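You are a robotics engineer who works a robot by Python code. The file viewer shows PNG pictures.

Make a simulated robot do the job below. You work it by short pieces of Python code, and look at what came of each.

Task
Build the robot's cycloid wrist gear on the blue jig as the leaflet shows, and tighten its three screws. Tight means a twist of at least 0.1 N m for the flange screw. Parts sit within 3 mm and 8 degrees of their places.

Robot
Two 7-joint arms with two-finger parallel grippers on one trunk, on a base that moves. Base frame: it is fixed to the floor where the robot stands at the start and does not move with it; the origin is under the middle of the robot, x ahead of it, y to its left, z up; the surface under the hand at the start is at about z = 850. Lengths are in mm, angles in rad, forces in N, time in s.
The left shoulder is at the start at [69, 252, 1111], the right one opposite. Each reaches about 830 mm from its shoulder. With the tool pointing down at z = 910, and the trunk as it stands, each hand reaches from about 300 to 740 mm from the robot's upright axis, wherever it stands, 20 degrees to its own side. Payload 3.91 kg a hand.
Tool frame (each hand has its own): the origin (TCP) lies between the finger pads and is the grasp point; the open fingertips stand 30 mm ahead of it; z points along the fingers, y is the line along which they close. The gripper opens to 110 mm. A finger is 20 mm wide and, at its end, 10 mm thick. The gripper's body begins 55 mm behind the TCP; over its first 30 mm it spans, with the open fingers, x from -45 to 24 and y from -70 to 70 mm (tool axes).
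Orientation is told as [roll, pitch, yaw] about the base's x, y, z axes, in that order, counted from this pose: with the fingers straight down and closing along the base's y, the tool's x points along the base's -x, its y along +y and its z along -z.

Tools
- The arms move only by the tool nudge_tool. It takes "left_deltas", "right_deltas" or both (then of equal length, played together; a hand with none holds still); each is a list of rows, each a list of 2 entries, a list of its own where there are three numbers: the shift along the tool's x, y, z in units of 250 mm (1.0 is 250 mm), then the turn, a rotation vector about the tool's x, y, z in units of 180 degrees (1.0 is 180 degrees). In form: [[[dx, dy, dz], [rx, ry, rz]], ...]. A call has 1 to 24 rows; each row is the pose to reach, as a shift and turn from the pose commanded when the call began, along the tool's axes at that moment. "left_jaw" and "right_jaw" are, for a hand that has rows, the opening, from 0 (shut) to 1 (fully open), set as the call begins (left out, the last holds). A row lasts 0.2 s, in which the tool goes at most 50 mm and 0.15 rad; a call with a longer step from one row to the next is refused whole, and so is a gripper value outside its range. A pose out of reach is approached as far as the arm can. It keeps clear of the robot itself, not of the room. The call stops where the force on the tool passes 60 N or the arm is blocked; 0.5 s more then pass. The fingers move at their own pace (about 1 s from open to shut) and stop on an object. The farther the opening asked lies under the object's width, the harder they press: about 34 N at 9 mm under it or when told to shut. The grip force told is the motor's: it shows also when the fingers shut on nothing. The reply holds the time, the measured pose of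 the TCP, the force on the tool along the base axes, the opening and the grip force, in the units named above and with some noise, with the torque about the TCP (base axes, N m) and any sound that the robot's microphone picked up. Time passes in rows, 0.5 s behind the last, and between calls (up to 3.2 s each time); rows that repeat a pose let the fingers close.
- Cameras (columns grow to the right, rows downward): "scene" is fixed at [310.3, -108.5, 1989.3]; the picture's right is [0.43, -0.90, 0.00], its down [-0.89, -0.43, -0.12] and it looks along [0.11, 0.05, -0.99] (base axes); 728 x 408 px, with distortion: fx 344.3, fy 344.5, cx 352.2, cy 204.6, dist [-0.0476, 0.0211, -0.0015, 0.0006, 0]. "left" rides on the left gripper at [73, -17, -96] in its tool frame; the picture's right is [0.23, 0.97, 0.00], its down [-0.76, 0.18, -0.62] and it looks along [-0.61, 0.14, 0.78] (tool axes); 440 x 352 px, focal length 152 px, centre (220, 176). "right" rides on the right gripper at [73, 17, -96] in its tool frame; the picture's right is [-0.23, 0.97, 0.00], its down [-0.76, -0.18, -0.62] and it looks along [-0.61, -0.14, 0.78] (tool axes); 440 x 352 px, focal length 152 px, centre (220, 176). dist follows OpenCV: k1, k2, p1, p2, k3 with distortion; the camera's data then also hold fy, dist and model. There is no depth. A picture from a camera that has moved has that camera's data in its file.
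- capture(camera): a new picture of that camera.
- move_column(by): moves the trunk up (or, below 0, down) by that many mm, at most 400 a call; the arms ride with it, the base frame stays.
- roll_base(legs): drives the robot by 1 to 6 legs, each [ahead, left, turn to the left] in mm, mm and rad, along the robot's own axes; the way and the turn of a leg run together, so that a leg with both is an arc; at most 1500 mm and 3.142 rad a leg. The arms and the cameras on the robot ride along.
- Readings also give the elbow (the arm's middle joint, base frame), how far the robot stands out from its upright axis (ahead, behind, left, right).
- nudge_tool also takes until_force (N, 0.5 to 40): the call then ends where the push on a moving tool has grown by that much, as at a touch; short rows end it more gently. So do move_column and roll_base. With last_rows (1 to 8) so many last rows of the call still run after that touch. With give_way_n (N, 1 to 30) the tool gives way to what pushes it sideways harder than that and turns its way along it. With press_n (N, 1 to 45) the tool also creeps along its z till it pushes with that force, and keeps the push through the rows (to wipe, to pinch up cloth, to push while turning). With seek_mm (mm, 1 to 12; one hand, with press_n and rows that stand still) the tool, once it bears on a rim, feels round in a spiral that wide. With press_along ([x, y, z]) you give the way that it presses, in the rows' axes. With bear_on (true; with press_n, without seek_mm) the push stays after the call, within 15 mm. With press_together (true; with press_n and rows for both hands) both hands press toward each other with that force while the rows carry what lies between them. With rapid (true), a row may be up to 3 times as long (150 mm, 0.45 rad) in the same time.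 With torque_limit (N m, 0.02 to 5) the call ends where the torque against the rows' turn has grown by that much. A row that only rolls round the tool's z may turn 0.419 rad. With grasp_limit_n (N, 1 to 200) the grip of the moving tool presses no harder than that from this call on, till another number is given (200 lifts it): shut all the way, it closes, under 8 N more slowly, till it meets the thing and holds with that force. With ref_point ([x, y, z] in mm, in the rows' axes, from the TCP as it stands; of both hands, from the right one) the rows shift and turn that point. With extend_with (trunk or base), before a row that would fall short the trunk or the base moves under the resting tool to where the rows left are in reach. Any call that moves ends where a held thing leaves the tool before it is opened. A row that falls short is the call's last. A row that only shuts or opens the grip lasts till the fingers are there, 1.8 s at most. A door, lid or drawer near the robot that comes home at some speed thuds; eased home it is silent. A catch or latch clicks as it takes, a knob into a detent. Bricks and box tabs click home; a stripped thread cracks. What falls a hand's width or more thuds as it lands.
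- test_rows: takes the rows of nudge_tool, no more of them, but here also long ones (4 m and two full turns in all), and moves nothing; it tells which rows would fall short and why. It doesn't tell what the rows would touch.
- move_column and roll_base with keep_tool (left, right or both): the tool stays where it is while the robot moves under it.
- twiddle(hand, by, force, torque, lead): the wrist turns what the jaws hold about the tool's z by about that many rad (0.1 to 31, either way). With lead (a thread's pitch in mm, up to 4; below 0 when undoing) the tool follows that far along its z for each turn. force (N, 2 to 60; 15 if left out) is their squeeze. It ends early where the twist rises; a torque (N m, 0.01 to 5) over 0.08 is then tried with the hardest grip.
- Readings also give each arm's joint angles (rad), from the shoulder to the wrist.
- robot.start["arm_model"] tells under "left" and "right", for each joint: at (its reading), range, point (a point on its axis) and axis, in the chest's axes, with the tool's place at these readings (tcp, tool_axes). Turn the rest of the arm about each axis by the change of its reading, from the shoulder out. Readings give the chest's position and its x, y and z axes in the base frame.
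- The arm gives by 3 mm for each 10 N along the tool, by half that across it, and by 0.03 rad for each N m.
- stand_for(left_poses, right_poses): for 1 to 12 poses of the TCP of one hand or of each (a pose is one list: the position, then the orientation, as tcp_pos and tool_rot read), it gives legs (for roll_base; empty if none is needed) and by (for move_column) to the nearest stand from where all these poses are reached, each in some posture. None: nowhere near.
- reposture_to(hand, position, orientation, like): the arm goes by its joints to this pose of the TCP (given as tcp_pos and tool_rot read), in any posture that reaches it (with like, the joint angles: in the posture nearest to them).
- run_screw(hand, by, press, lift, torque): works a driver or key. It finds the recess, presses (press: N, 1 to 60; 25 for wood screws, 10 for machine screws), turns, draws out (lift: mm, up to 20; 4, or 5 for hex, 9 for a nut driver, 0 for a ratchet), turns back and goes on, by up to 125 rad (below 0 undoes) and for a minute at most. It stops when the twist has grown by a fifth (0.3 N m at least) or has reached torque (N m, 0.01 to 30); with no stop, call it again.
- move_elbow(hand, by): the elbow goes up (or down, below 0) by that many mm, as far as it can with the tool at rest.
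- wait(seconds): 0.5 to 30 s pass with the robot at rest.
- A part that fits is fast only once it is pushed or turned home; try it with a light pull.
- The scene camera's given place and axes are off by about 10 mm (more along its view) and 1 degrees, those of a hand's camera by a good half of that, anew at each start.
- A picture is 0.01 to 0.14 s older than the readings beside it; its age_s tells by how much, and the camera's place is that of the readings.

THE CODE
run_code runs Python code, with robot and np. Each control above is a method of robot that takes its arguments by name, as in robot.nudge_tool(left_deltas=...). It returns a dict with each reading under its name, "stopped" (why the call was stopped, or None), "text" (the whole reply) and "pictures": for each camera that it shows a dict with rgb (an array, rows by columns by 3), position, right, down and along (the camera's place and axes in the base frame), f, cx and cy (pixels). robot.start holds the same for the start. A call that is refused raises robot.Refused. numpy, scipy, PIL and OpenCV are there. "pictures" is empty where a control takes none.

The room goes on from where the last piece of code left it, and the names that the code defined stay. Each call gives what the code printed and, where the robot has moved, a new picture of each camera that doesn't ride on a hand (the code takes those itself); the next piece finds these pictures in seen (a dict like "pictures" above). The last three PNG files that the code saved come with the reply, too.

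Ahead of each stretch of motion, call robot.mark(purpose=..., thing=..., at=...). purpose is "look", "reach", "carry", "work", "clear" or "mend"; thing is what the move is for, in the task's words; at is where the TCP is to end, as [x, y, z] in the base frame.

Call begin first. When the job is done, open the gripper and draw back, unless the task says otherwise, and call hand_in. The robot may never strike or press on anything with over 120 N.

Request:
begin()

```text
The code runs in /workdir/runs/start0.
time_s: 0.0
left_tcp_pos: [430.9, -28.1, 1170.4]
left_tool_rot: [0.0, -0.001, 0.0]
left_force: [-0.1, -0.1, -0.2]
left_wrist_torque: [-0.01, -0.01, -0.02]
left_finger_gap: 109.8
left_gripper_force: 0.0
left_joint angles: [2.388, 0.058, -1.175, 1.435, 1.852, -2.007, 1.503]
left_elbow: [380.8, 245.0, 1226.0]
right_tcp_pos: [308.8, -391.0, 1170.6]
right_tool_rot: [0.001, -0.001, 0.0]
right_force: [0.9, 0.5, 0.4]
right_wrist_torque: [0.03, 0.02, 0.02]
right_finger_gap: 110.1
right_gripper_force: 0.1
right_joint angles: [0.693, 1.96, 0.44, 2.093, -0.892, 1.871, -2.461]
right_elbow: [71.3, -557.2, 1251.5]
trunk travel left (down, up): [-375.0, 139.0]
robot x, y, heading: [-5.2, -0.8, 0.003]
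stands out: [482.0, 300.0, 319.0, 634.0]
chest position: [50.5, -0.7, 1121.0]
chest axes: [[0.8749, 0.0, -0.4843], [0.0, 1.0, 0.0], [0.4843, 0.0, 0.8749]]
at 0 s; pictures: scene
```

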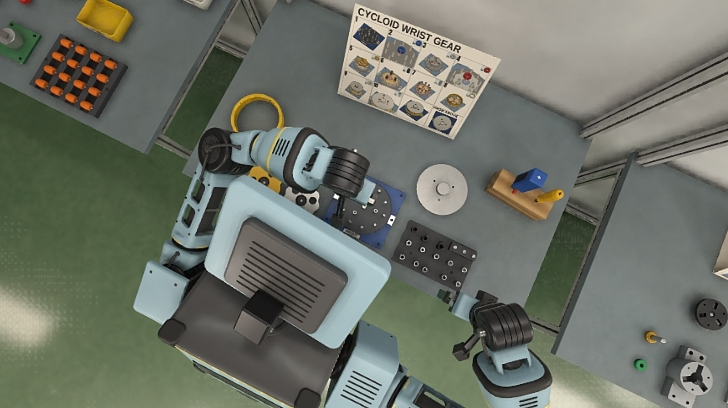

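```python
from PIL import Image
import cv2, json
print(robot.start.keys())
print({k:v for k,v in robot.start.items() if k not in('pictures','text')})
def save(p,name,s=2,crop=None):
    im=Image.fromarray(p['rgb'] if isinstance(p,dict) else p)
    if crop: im=im.crop(crop)
    im=im.resize((int(im.width*s),int(im.height*s)),Image.LANCZOS); im.save(name)
P={}
for c in ['scene','left','right']:
    r=robot.capture(camera=c); P[c]=r['pictures'][c]
    print({k:v for k,v in P[c].items() if k!='rgb'})
save(P['scene'],'s.png',4,(200,0,600,320));save(P['left'],'l.png',3);save(P['right'],'r.png',3)
```

```text
dict_keys(['stopped', 'text', 'time_s', 'left_tcp_pos', 'left_tool_rot', 'left_force', 'left_wrist_torque', 'left_finger_gap', 'left_gripper_force', 'left_joint angles', 'left_elbow', 'right_tcp_pos', 'right_tool_rot', 'right_force', 'right_wrist_torque', 'right_finger_gap', 'right_gripper_force', 'right_joint angles', 'right_elbow', 'trunk travel left (down, up)', 'robot x, y, heading', 'stands out', 'chest position', 'chest axes', 'pictures', 'arm_model'])
{'stopped': None, 'time_s': 0.0, 'left_tcp_pos': [430.9, -28.1, 1170.4], 'left_tool_rot': [0.0, -0.001, 0.0], 'left_force': [-0.1, -0.1, -0.2], 'left_wrist_torque': [-0.01, -0.01, -0.02], 'left_finger_gap': 109.8, 'left_gripper_force': 0.0, 'left_joint angles': [2.388, 0.058, -1.175, 1.435, 1.852, -2.007, 1.503], 'left_elbow': [380.8, 245.0, 1226.0], 'right_tcp_pos': [308.8, -391.0, 1170.6], 'right_tool_rot': [0.001, -0.001, 0.0], 'right_force': [0.9, 0.5, 0.4], 'right_wrist_torque': [0.03, 0.02, 0.02], 'right_finger_gap': 110.1, 'right_gripper_force': 0.1, 'right_joint angles': [0.693, 1.96, 0.44, 2.093, -0.892, 1.871, -2.461], 'right_elbow': [71.3, -557.2, 1251.5], 'trunk travel left (down, up)': [-375.0, 139.0], 'robot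 x, y, heading': [-5.2, -0.8, 0.003], 'stands out': [482.0, 300.0, 319.0, 634.0], 'chest position': [50.5, -0.7, 1121.0], 'chest axes': [[0.8749, 0.0, -0.4843], [0.0, 1.0, 0.0], [0.4843, 0.0, 0.8749]], 'arm_model': {'left': {'at': [2.38778, 0.05777, -1.17478, 1.43518, 1.85092, -2.00661, 1.5029], 'range': [[-1.15192, 2.96706], [-0.40143, 2.56563], [-2.56563, 2.56563], [0.03491, 2.51327], [-2.86234, 2.86234], [-2.00713, 2.00713], [-3.00197, 3.00197]], 'point': [[20.0, 182.0, 0.0], [20.0, 252.0, 0.0], [88.2, 257.8, 72.7], [240.0, 243.6, 251.3], [246.6, 160.1, 310.9], [215.2, -28.9, 394.2], [241.9, -28.9, 346.1]], 'axis': [[0.0, -1.0, 0.0], [-0.7291, 0.0, 0.6844], [-0.6832, -0.0578, -0.7279], [0.688, -0.3851, -0.6151], [0.1502, 0.9048, -0.3985], [-0.8726, -0.0682, -0.4837], [-0.4848, -0.0009, 0.8746]], 'slides': [False, False, False, False, False, False, False], 'tcp': [307.3, -28.7, 228.0], 'tool_axes': [[-0.8746, -0.0003, -0.4848], [-0.0006, 1.0, 0.0006], [0.4848, 0.0009, -0.8746]]}, 'right': {'at': [0.69359, 1.95948, 0.44, 2.093, -0.89134, 1.87169, -2.46022], 'range': [[-1.15192, 2.96706], [-0.40143, 2.56563], [-2.56563, 2.56563], [0.03491, 2.51327], [-2.86234, 2.86234], [-2.00713, 2.00713], [-3.00197, 3.00197]], 'point': [[20.0, -182.0, 0.0], [20.0, -252.0, 0.0], [-4.2, -344.4, 29.1], [-47.3, -555.1, 123.4], [2.7, -517.7, 205.0], [108.3, -392.0, 334.2], [135.0, -392.0, 286.1]], 'axis': [[0.0, -1.0, 0.0], [-0.769, 0.0, -0.6393], [-0.2422, -0.9254, 0.2914], [-0.8628, 0.3428, 0.3716], [0.5055, 0.6015, 0.6186], [-0.5511, 0.7767, -0.305], [0.4843, 0.0001, -0.8749]], 'slides': [False, False, False, False, False, False, False], 'tcp': [200.3, -392.0, 168.0], 'tool_axes': [[-0.8749, 0.0, -0.4843], [0.0, 1.0, 0.0001], [0.4843, 0.0001, -0.8749]]}}}
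{'position': array([ 310.3, -108.5, 1989.3]), 'right': array([ 0.434 , -0.9009,  0.    ]), 'down': array([-0.8942, -0.4308, -0.1214]), 'along': array([ 0.1094,  0.0527, -0.9926]), 'f': 344.3, 'cx': 352.2, 'cy': 204.6, 'fy': 344.5, 'dist': array([-0.0476,  0.0211, -0.0015,  0.0006,  0.    ]), 'model': 'radial', 'age_s': 0.101}
{'position': array([ 357.7,  -46. , 1266.7]), 'right': array([-0.2275,  0.9738,  0.001 ]), 'down': array([0.7617, 0.1773, 0.6232]), 'along': array([ 0.6066,  0.1425, -0.7821]), 'f': 152.4, 'cx': 220.0, 'cy': 176.0, 'age_s': 0.121}
{'position': array([ 236.9, -378.1, 1265.6]), 'right': array([ 0.2277,  0.9737, -0.0014]), 'down': array([ 0.7619, -0.1773,  0.6229]), 'along': array([ 0.6063, -0.143 , -0.7823]), 'f': 152.4, 'cx': 220.0, 'cy': 176.0, 'age_s': 0.118}
at 0 s; pictures: s.png, l.png, r.png
```

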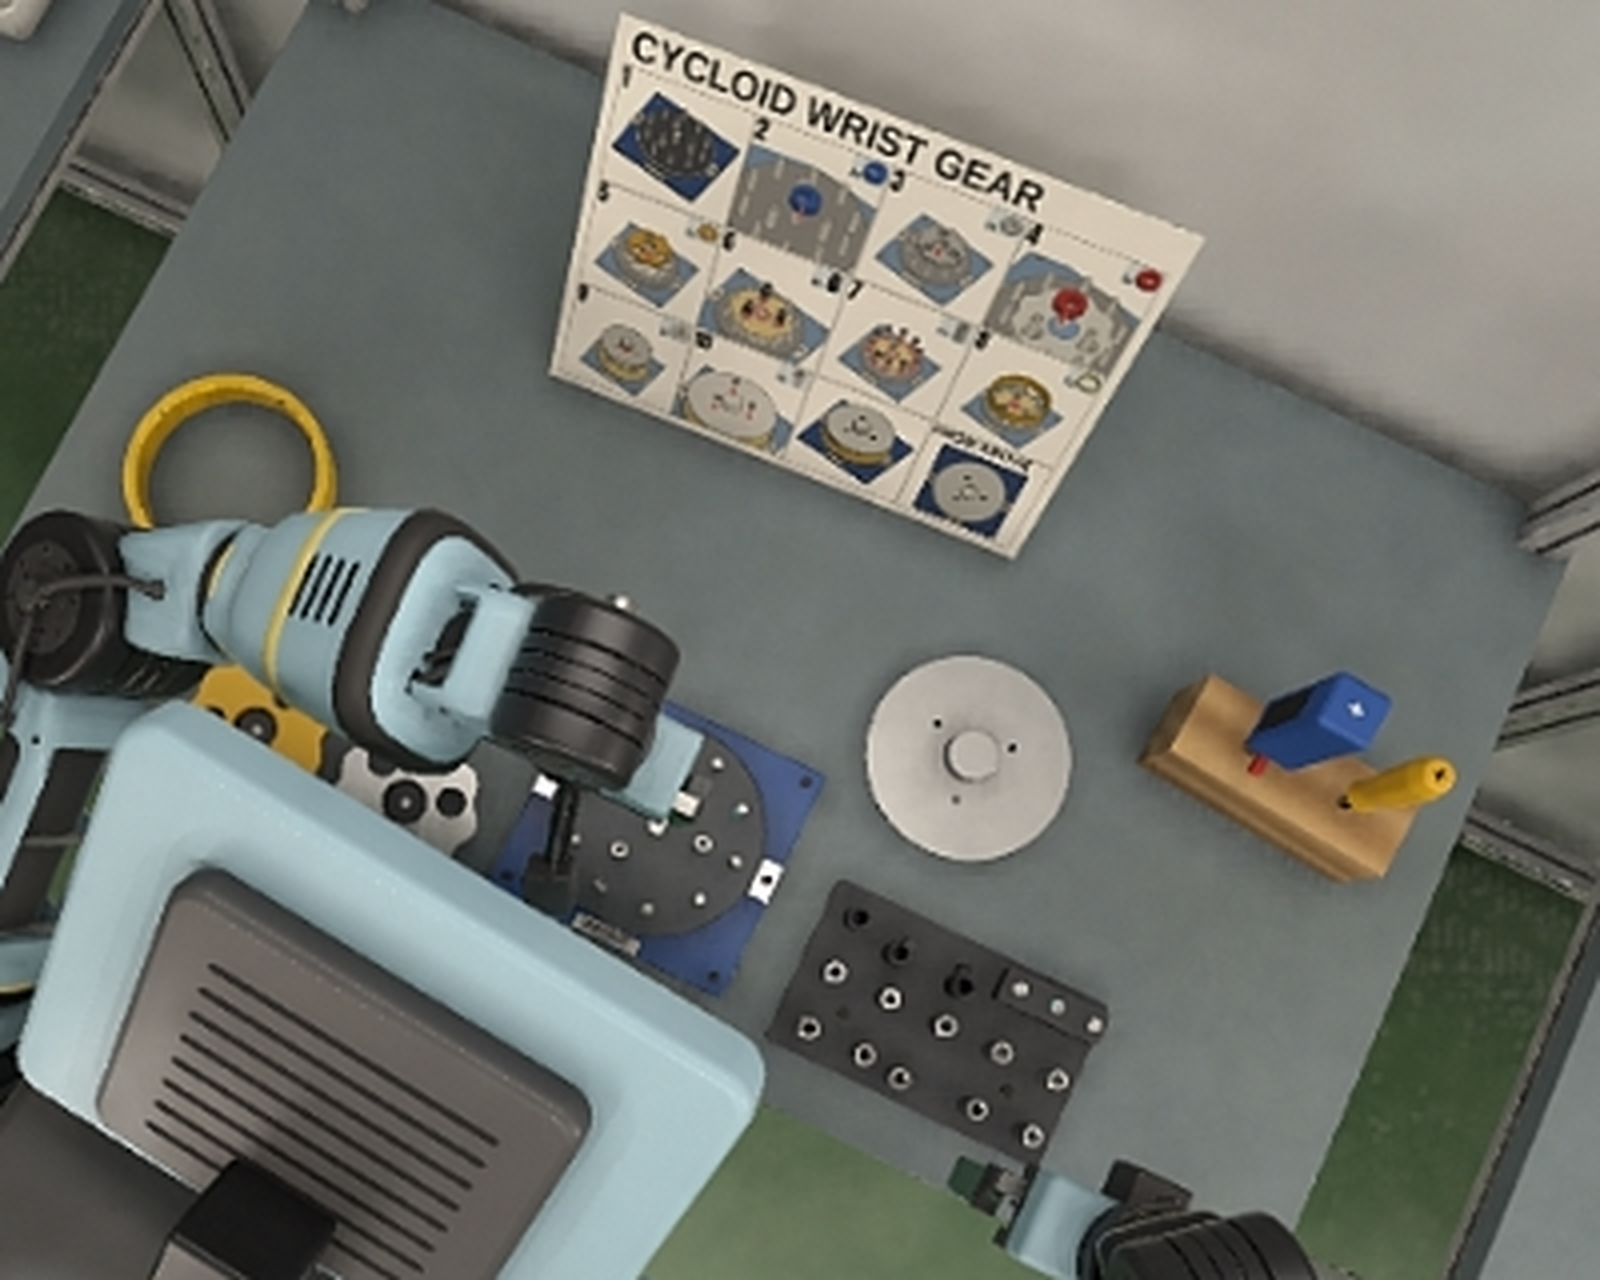

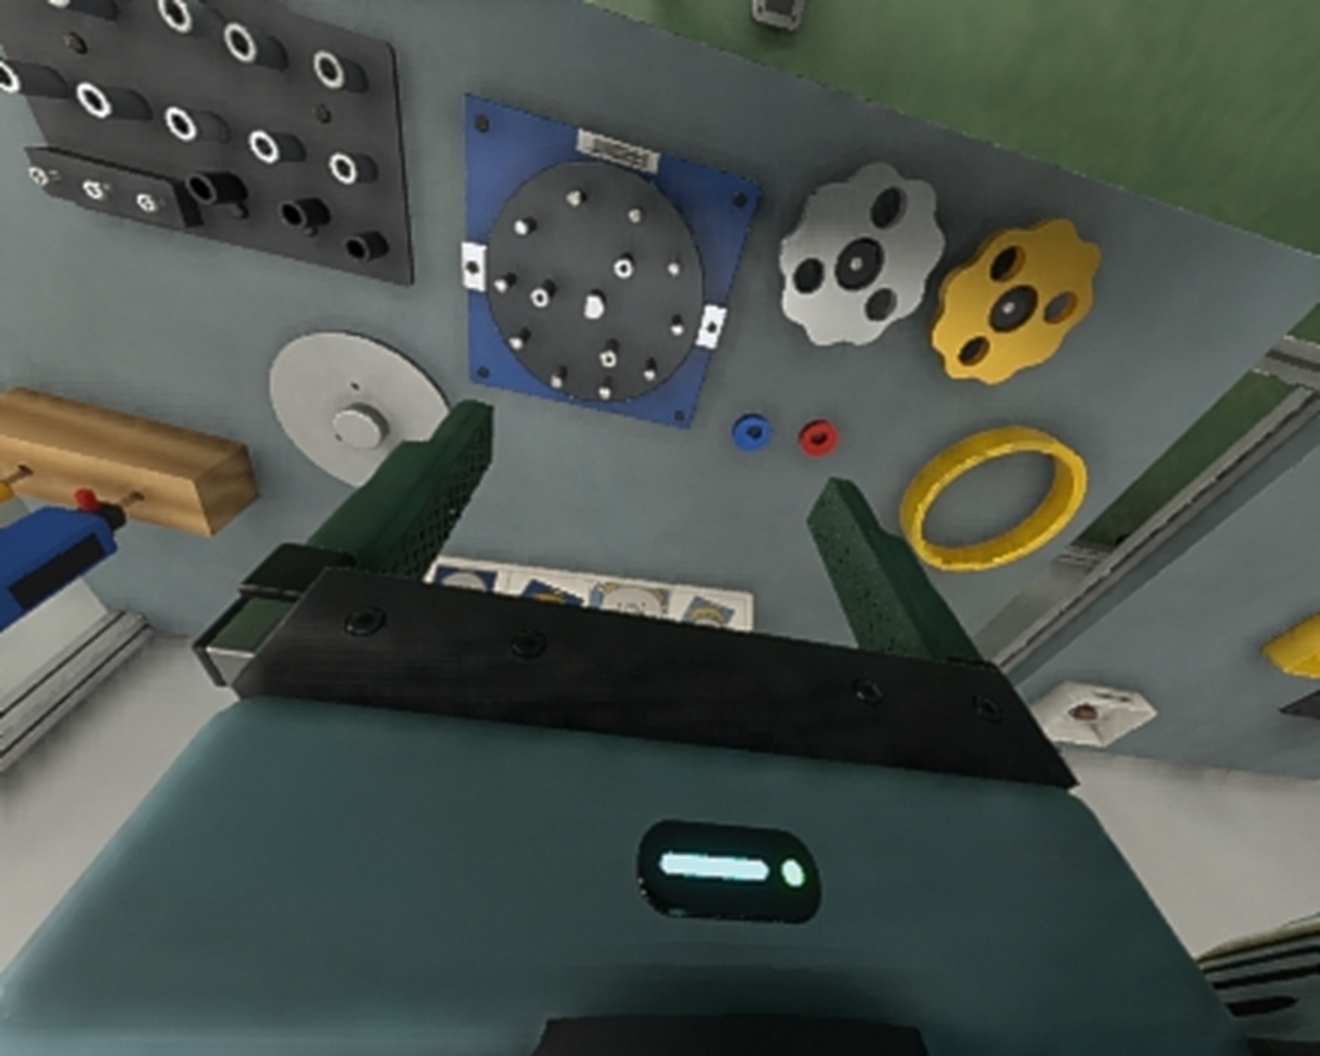

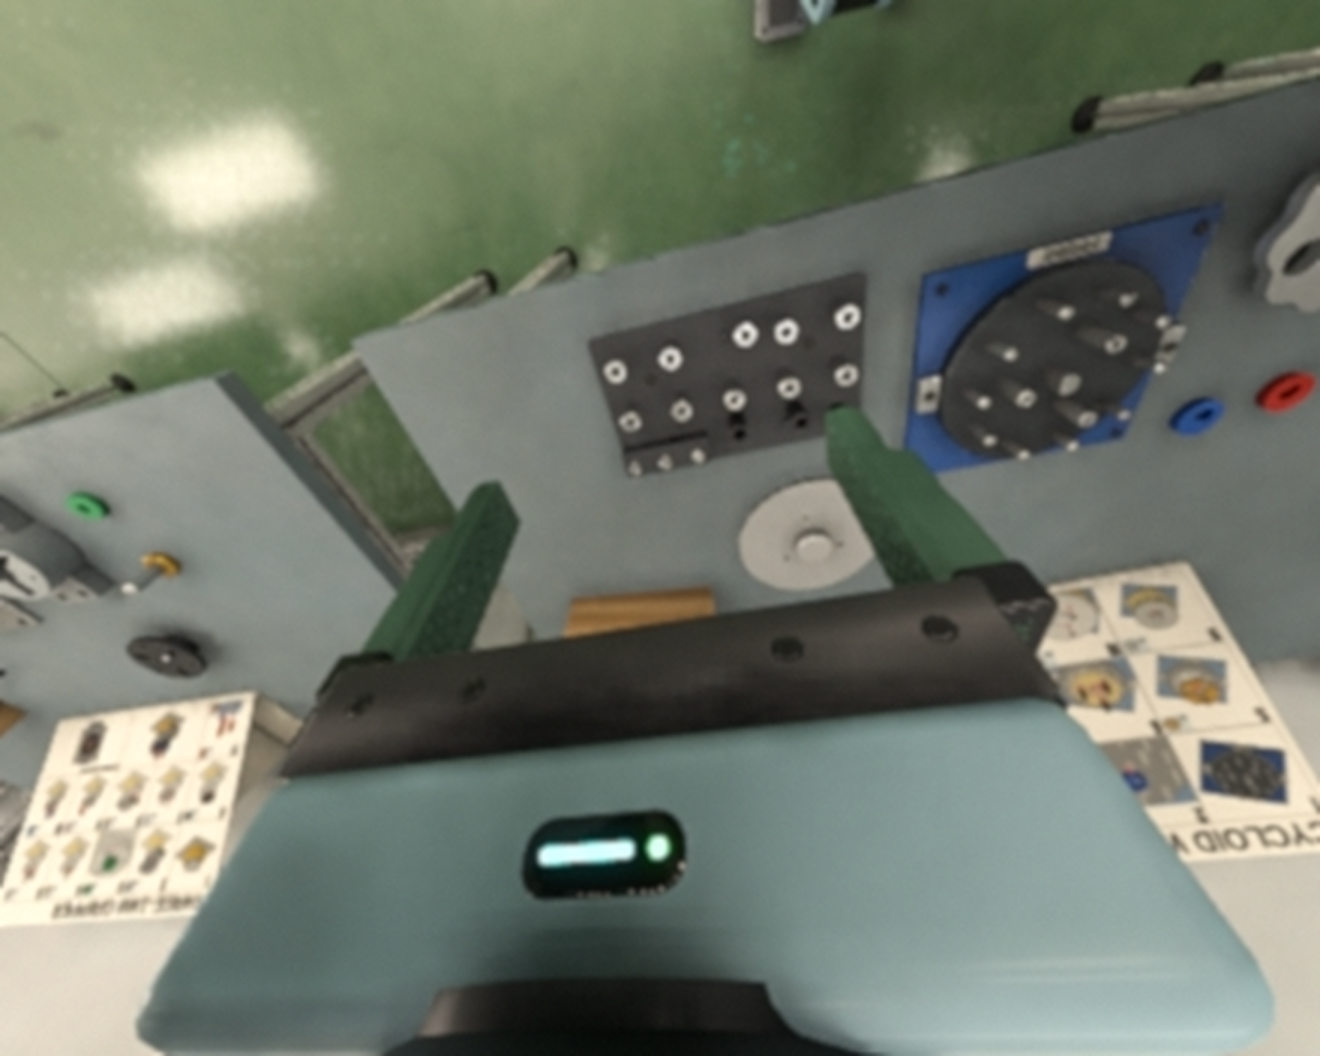

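```python
import time
def avg(c,n=12):
    ps=[robot.capture(camera=c)['pictures'][c] for i in range(n)]
    p=dict(ps[-1]); p['f32']=np.mean([q['rgb'].astype(np.float32) for q in ps],0); p['rgb']=p['f32'].round().astype(np.uint8)
    for k in ['position','right','down','along']: p[k]=np.mean([q[k] for q in ps],0)
    p['all']=ps
    return p
t=time.time()
S0=avg('scene',20);L0=avg('left',20);R0=avg('right',20)
print(time.time()-t, robot.capture(camera='scene').keys())
print(np.std([q['rgb'].astype(float) for q in S0['all']],0).mean())
print([q['position'] for q in L0['all'][:5]])
save(S0,'s.png',8,(330,0,510,145))
save(L0,'l.png',6,(140,20,380,200))
print(robot.capture(camera='scene')['text'])
```

```text
17.262544631958008 dict_keys(['stopped', 'text', 'taken', 'pictures'])
0.7361454812327303
[array([ 357.7,  -46. , 1266.7]), array([ 357.7,  -46. , 1266.7]), array([ 357.7,  -46. , 1266.7]), array([ 357.7,  -46. , 1266.7]), array([ 357.7,  -46. , 1266.7])]
taken
at 0 s; pictures: s.png, l.png
```

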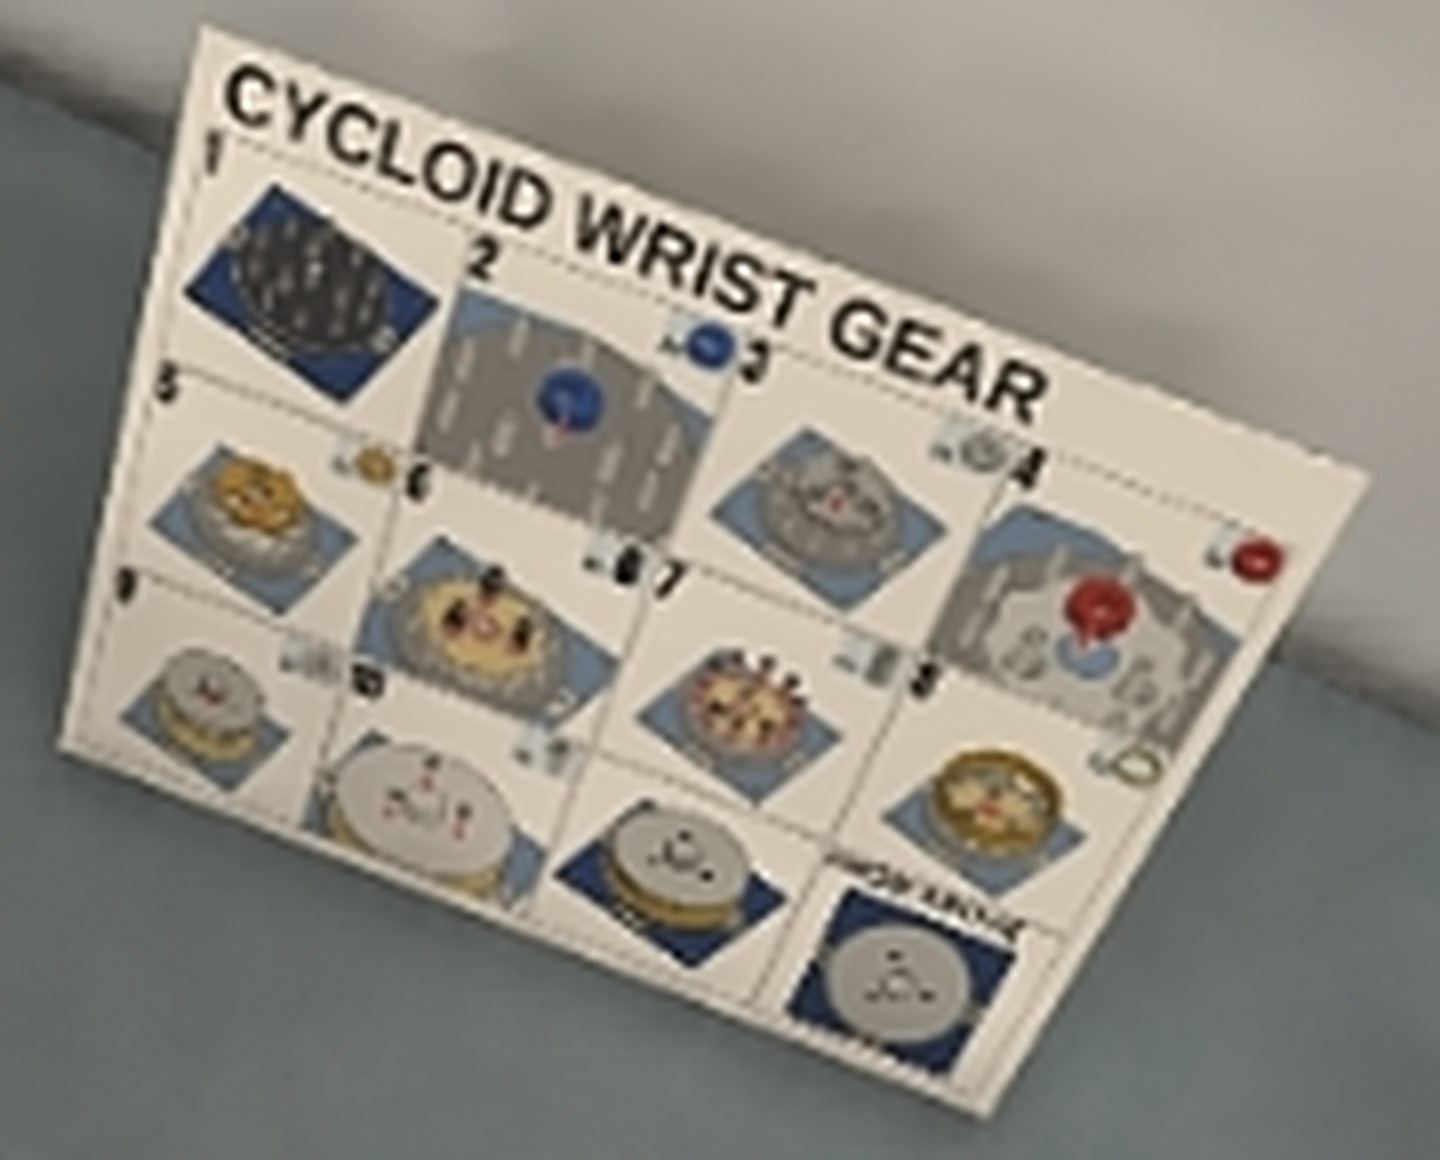

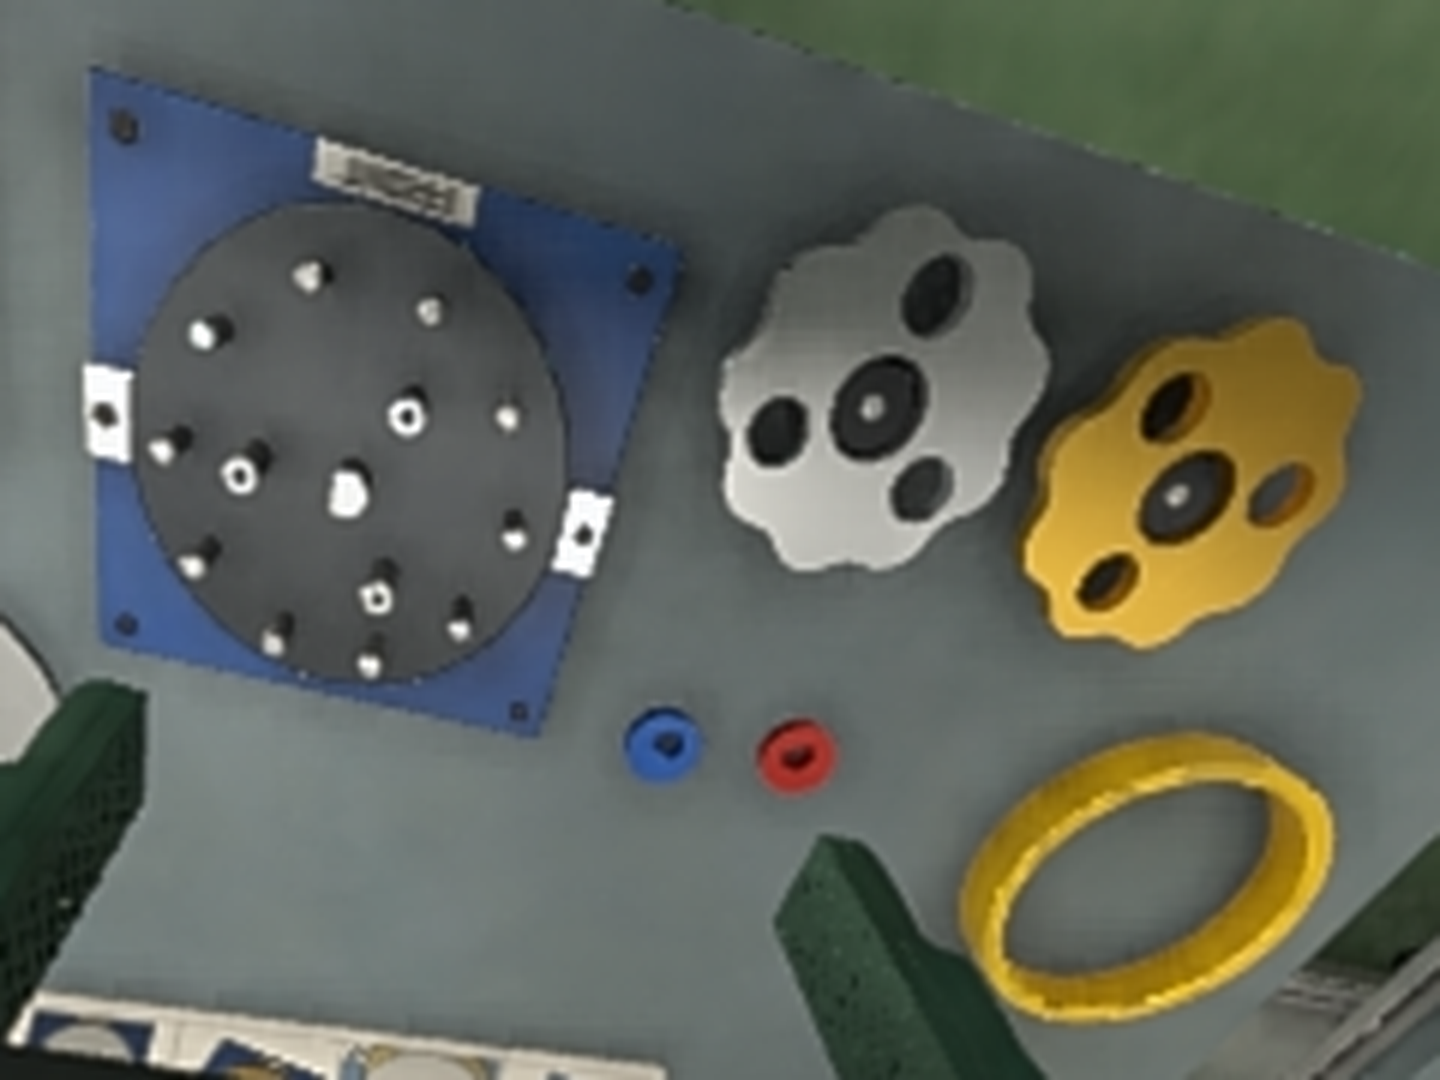

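```python
from scipy.spatial.transform import Rotation as Rot
from scipy.optimize import least_squares
def proj(p,X):
    X=np.asarray(X,float); d=X-p['position']
    x=d@p['right'];y=d@p['down'];z=d@p['along']
    x=x/z;y=y/z
    if 'dist' in p:
        k1,k2,p1,p2,k3=p['dist']; r2=x*x+y*y; s=1+k1*r2+k2*r2**2+k3*r2**3
        x,y=x*s+2*p1*x*y+p2*(r2+2*x*x), y*s+p1*(r2+2*y*y)+2*p2*x*y
    return np.stack([p['cx']+p['f']*x,p['cy']+p.get('fy',p['f'])*y],-1)
def ray(p,uv):
    uv=np.asarray(uv,float)
    x=(uv[...,0]-p['cx'])/p['f'];y=(uv[...,1]-p['cy'])/p.get('fy',p['f'])
    if 'dist' in p:
        k1,k2,p1,p2,k3=p['dist'];x0,y0=x,y
        for i in range(10):
            r2=x*x+y*y; s=1+k1*r2+k2*r2**2+k3*r2**3
            x,y=(x0-2*p1*x*y-p2*(r2+2*x*x))/s,(y0-p1*(r2+2*y*y)-2*p2*x*y)/s
    d=x[...,None]*p['right']+y[...,None]*p['down']+p['along']
    return d/np.linalg.norm(d,axis=-1,keepdims=True)
def back(p,uv,z):
    d=ray(p,uv); t=(z-p['position'][2])/d[...,2]
    return p['position']+d*t[...,None]
def tri(obs):
    A=np.zeros((3,3));b=np.zeros(3)
    for p,uv in obs:
        d=ray(p,uv);M=np.eye(3)-np.outer(d,d);A+=M;b+=M@p['position']
    X=np.linalg.solve(A,b)
    return X,[np.round(proj(p,X)-uv,2) for p,uv in obs]
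PXOFF=0.0
def ortho(p,z,x0,x1,y0,y1,s=3,grid=50,name=None,marks=()):
    # picture: up = +x, left = +y
    xs=x1-(np.arange(int((x1-x0)*s))+.5)/s; ys=y1-(np.arange(int((y1-y0)*s))+.5)/s
    X,Y=np.meshgrid(xs,ys,indexing='ij')
    uv=proj(p,np.stack([X,Y,np.full_like(X,z)],-1)).astype(np.float32)-PXOFF
    src=p.get('f32',p['rgb'].astype(np.float32))
    im=np.clip(cv2.remap(src,uv[...,0],uv[...,1],cv2.INTER_CUBIC),0,255).astype(np.uint8)
    if grid:
        ov=im.copy()
        for x in np.arange(np.ceil(x0/grid)*grid,x1,grid):
            r=int((x1-x)*s);cv2.line(ov,(0,r),(im.shape[1],r),(0,255,255),1);cv2.putText(im,str(int(x)),(2,r-2),0,.45,(255,255,0),1);cv2.putText(ov,str(int(x)),(2,r-2),0,.45,(255,255,0),1)
        for y in np.arange(np.ceil(y0/grid)*grid,y1,grid):
            c=int((y1-y)*s);cv2.line(ov,(c,0),(c,im.shape[0]),(0,255,255),1);cv2.putText(im,str(int(y)),(c+2,12),0,.45,(255,255,0),1);cv2.putText(ov,str(int(y)),(c+2,12),0,.45,(255,255,0),1)
        im=cv2.addWeighted(im,.7,ov,.3,0)
    for m in marks:
        c=(int((y1-m[1])*s*16),int((x1-m[0])*s*16))
        cv2.circle(im,c,int((m[2] if len(m)>2 else .4)*s*16),(255,0,255),1,cv2.LINE_AA,4)
    if name: Image.fromarray(im).save(name)
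    return im
ortho(S0,850,250,850,-600,500,1.5,name='s.png');ortho(L0,850,250,850,-600,500,1.5,name='l.png');ortho(R0,850,250,850,-600,500,1.5,name='r.png');
```

```text
at 0 s; pictures: s.png, l.png, r.png
```

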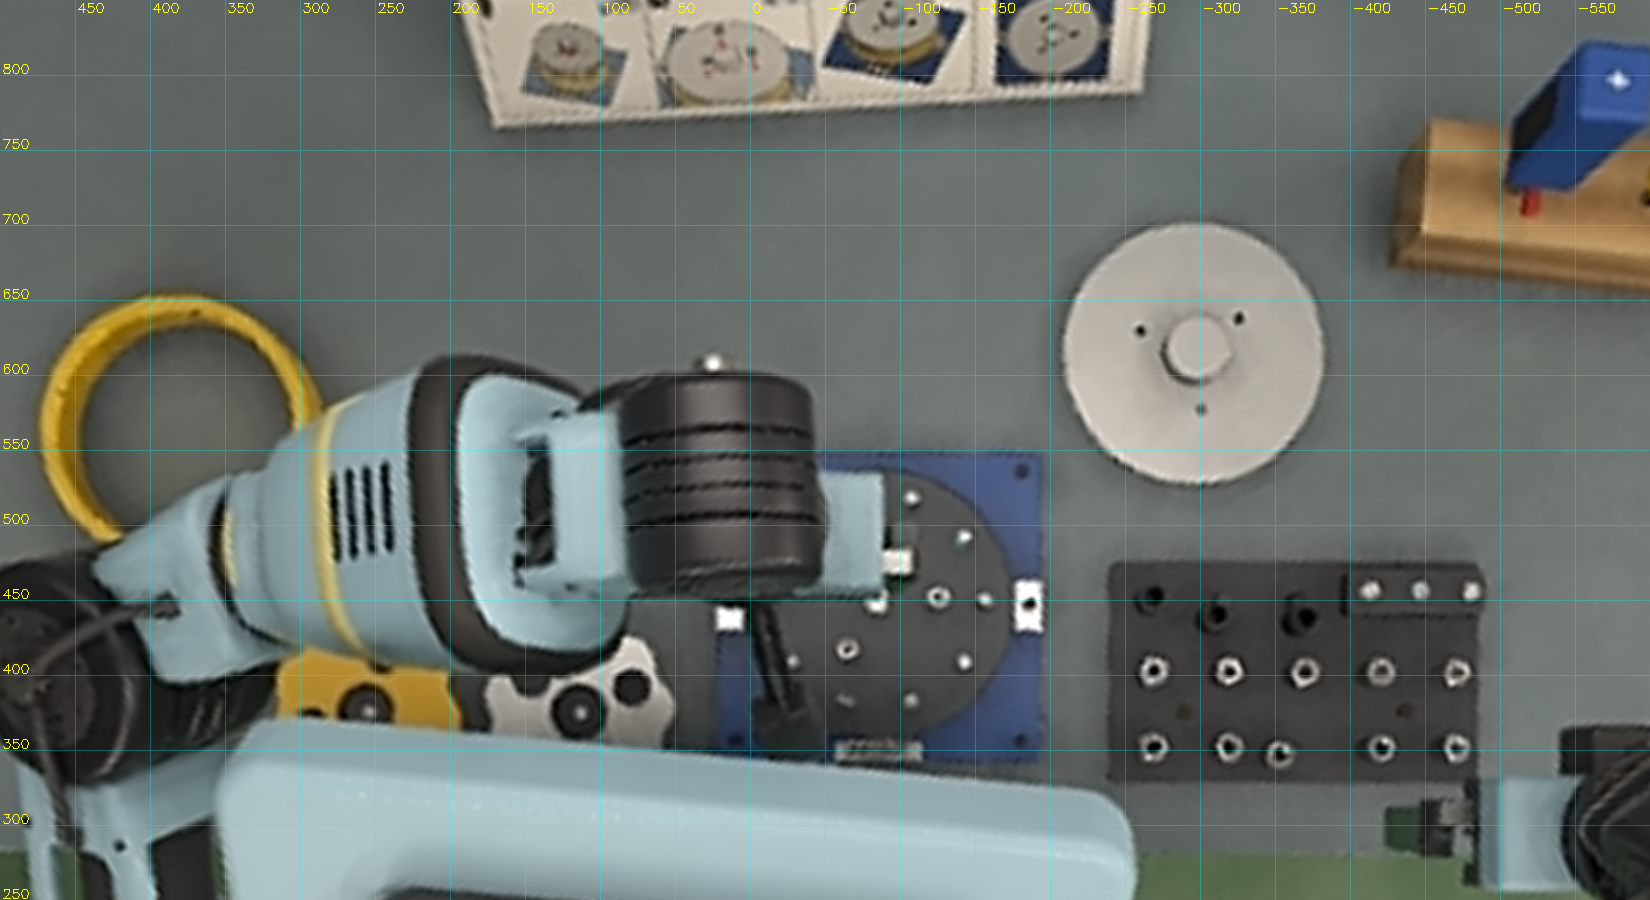

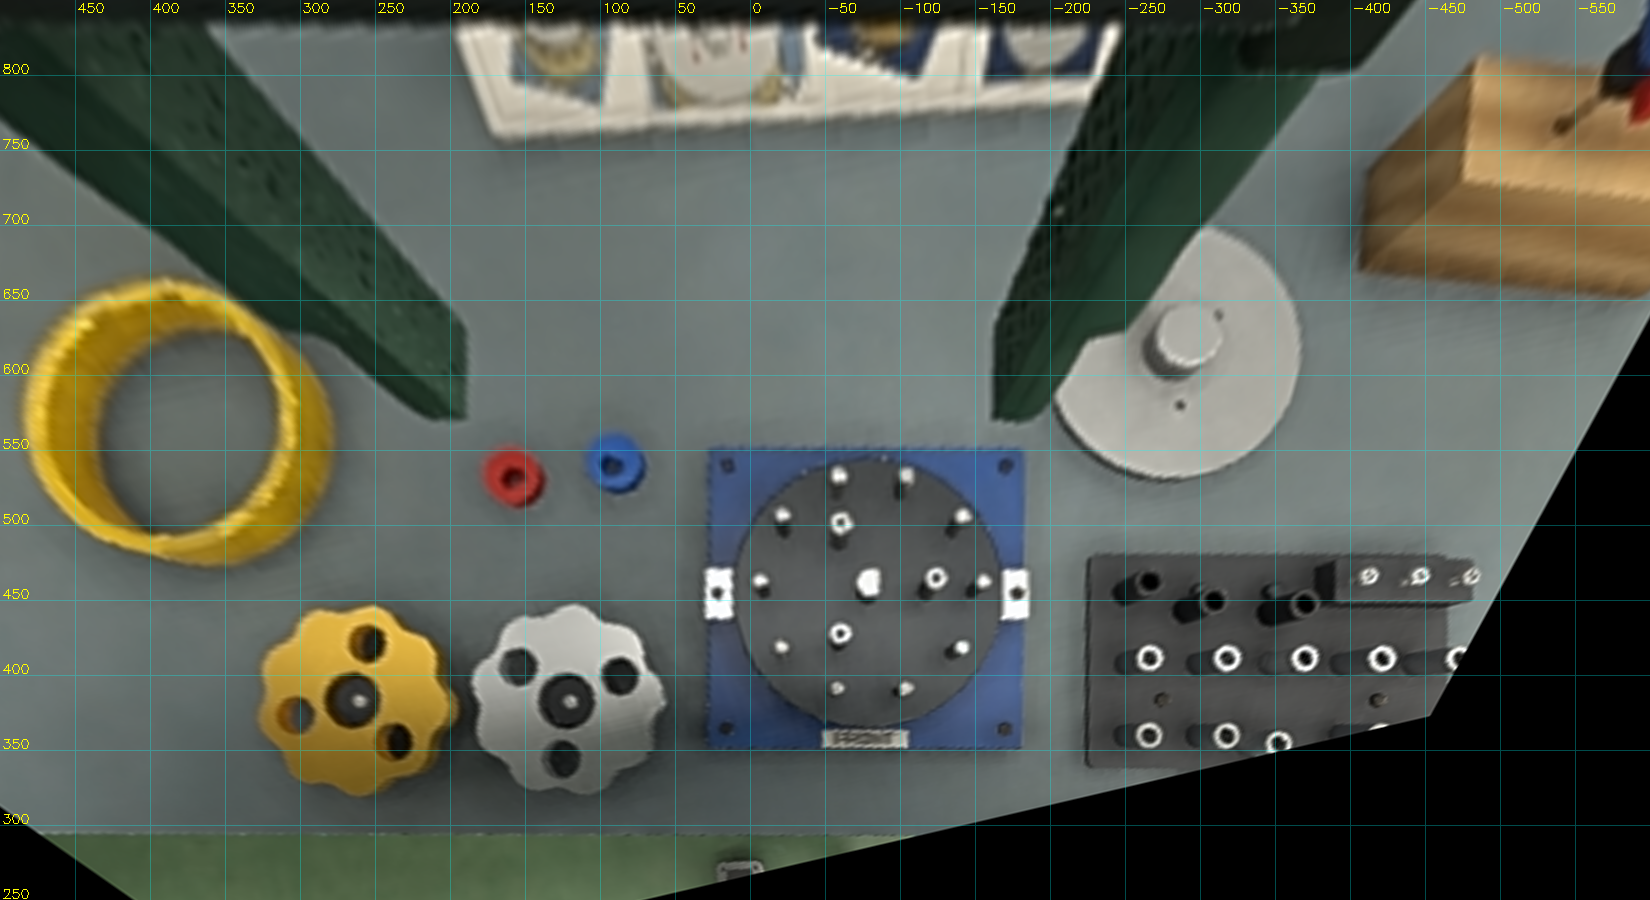

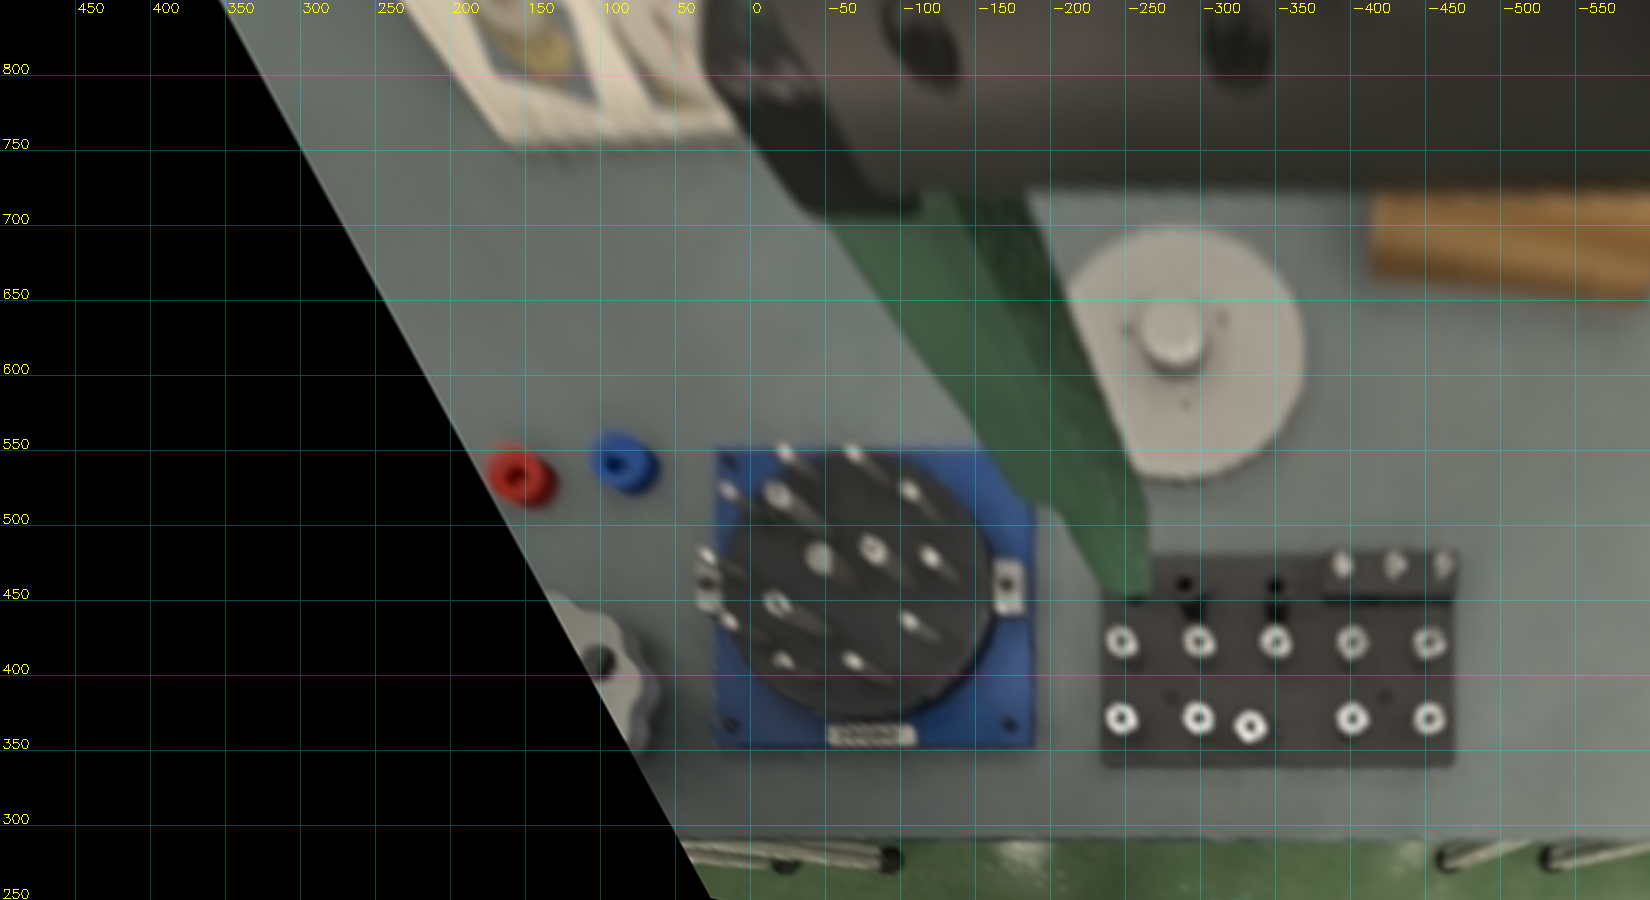

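```python
c=np.array([[203,25],[1370,472],[990,1120],[57,750]])/8+[330,0]-.5
b1=back(S0,c[3],850);b2=back(S0,c[2],850);print(b1,b2,np.linalg.norm(b1-b2))
for z in range(1000,1200,20):
    t1=back(S0,c[0],z);t2=back(S0,c[1],z);print(z,t1.round(),t2.round(),np.linalg.norm(t1-t2).round(),np.dot(t1-b1,b2-b1)/432)
ortho(L0,870,300,580,30,350,5,grid=20,name='l.png');
ortho(L0,885,340,560,-190,40,6,grid=20,name='l2.png');
save(S0,'s.png',10,(235,150,335,225))
```

```text
[764.10382268 170.46013542 850.        ] [ 788.45965293 -262.62052051  850.        ] 433.7649836125201
1000 [1001.  215. 1000.] [1028. -273. 1000.] 489.0 -31.565576892793594
1020 [ 987.  209. 1020.] [1014. -269. 1020.] 479.0 -25.791020679750073
1040 [ 973.  202. 1040.] [ 999. -266. 1040.] 469.0 -20.01646446670661
1060 [ 959.  196. 1060.] [ 985. -263. 1060.] 459.0 -14.241908253663196
1080 [ 945.  189. 1080.] [ 970. -259. 1080.] 449.0 -8.46735204061967
1100 [ 931.  183. 1100.] [ 956. -256. 1100.] 439.0 -2.6927958275762043
1120 [ 918.  176. 1120.] [ 941. -253. 1120.] 429.0 3.081760385467261
1140 [ 904.  169. 1140.] [ 927. -249. 1140.] 420.0 8.856316598510782
1160 [ 890.  163. 1160.] [ 912. -246. 1160.] 410.0 14.630872811554253
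1180 [ 876.  156. 1180.] [ 898. -243. 1180.] 400.0 20.405429024597716
at 0 s; pictures: l.png, l2.png, s.png
```

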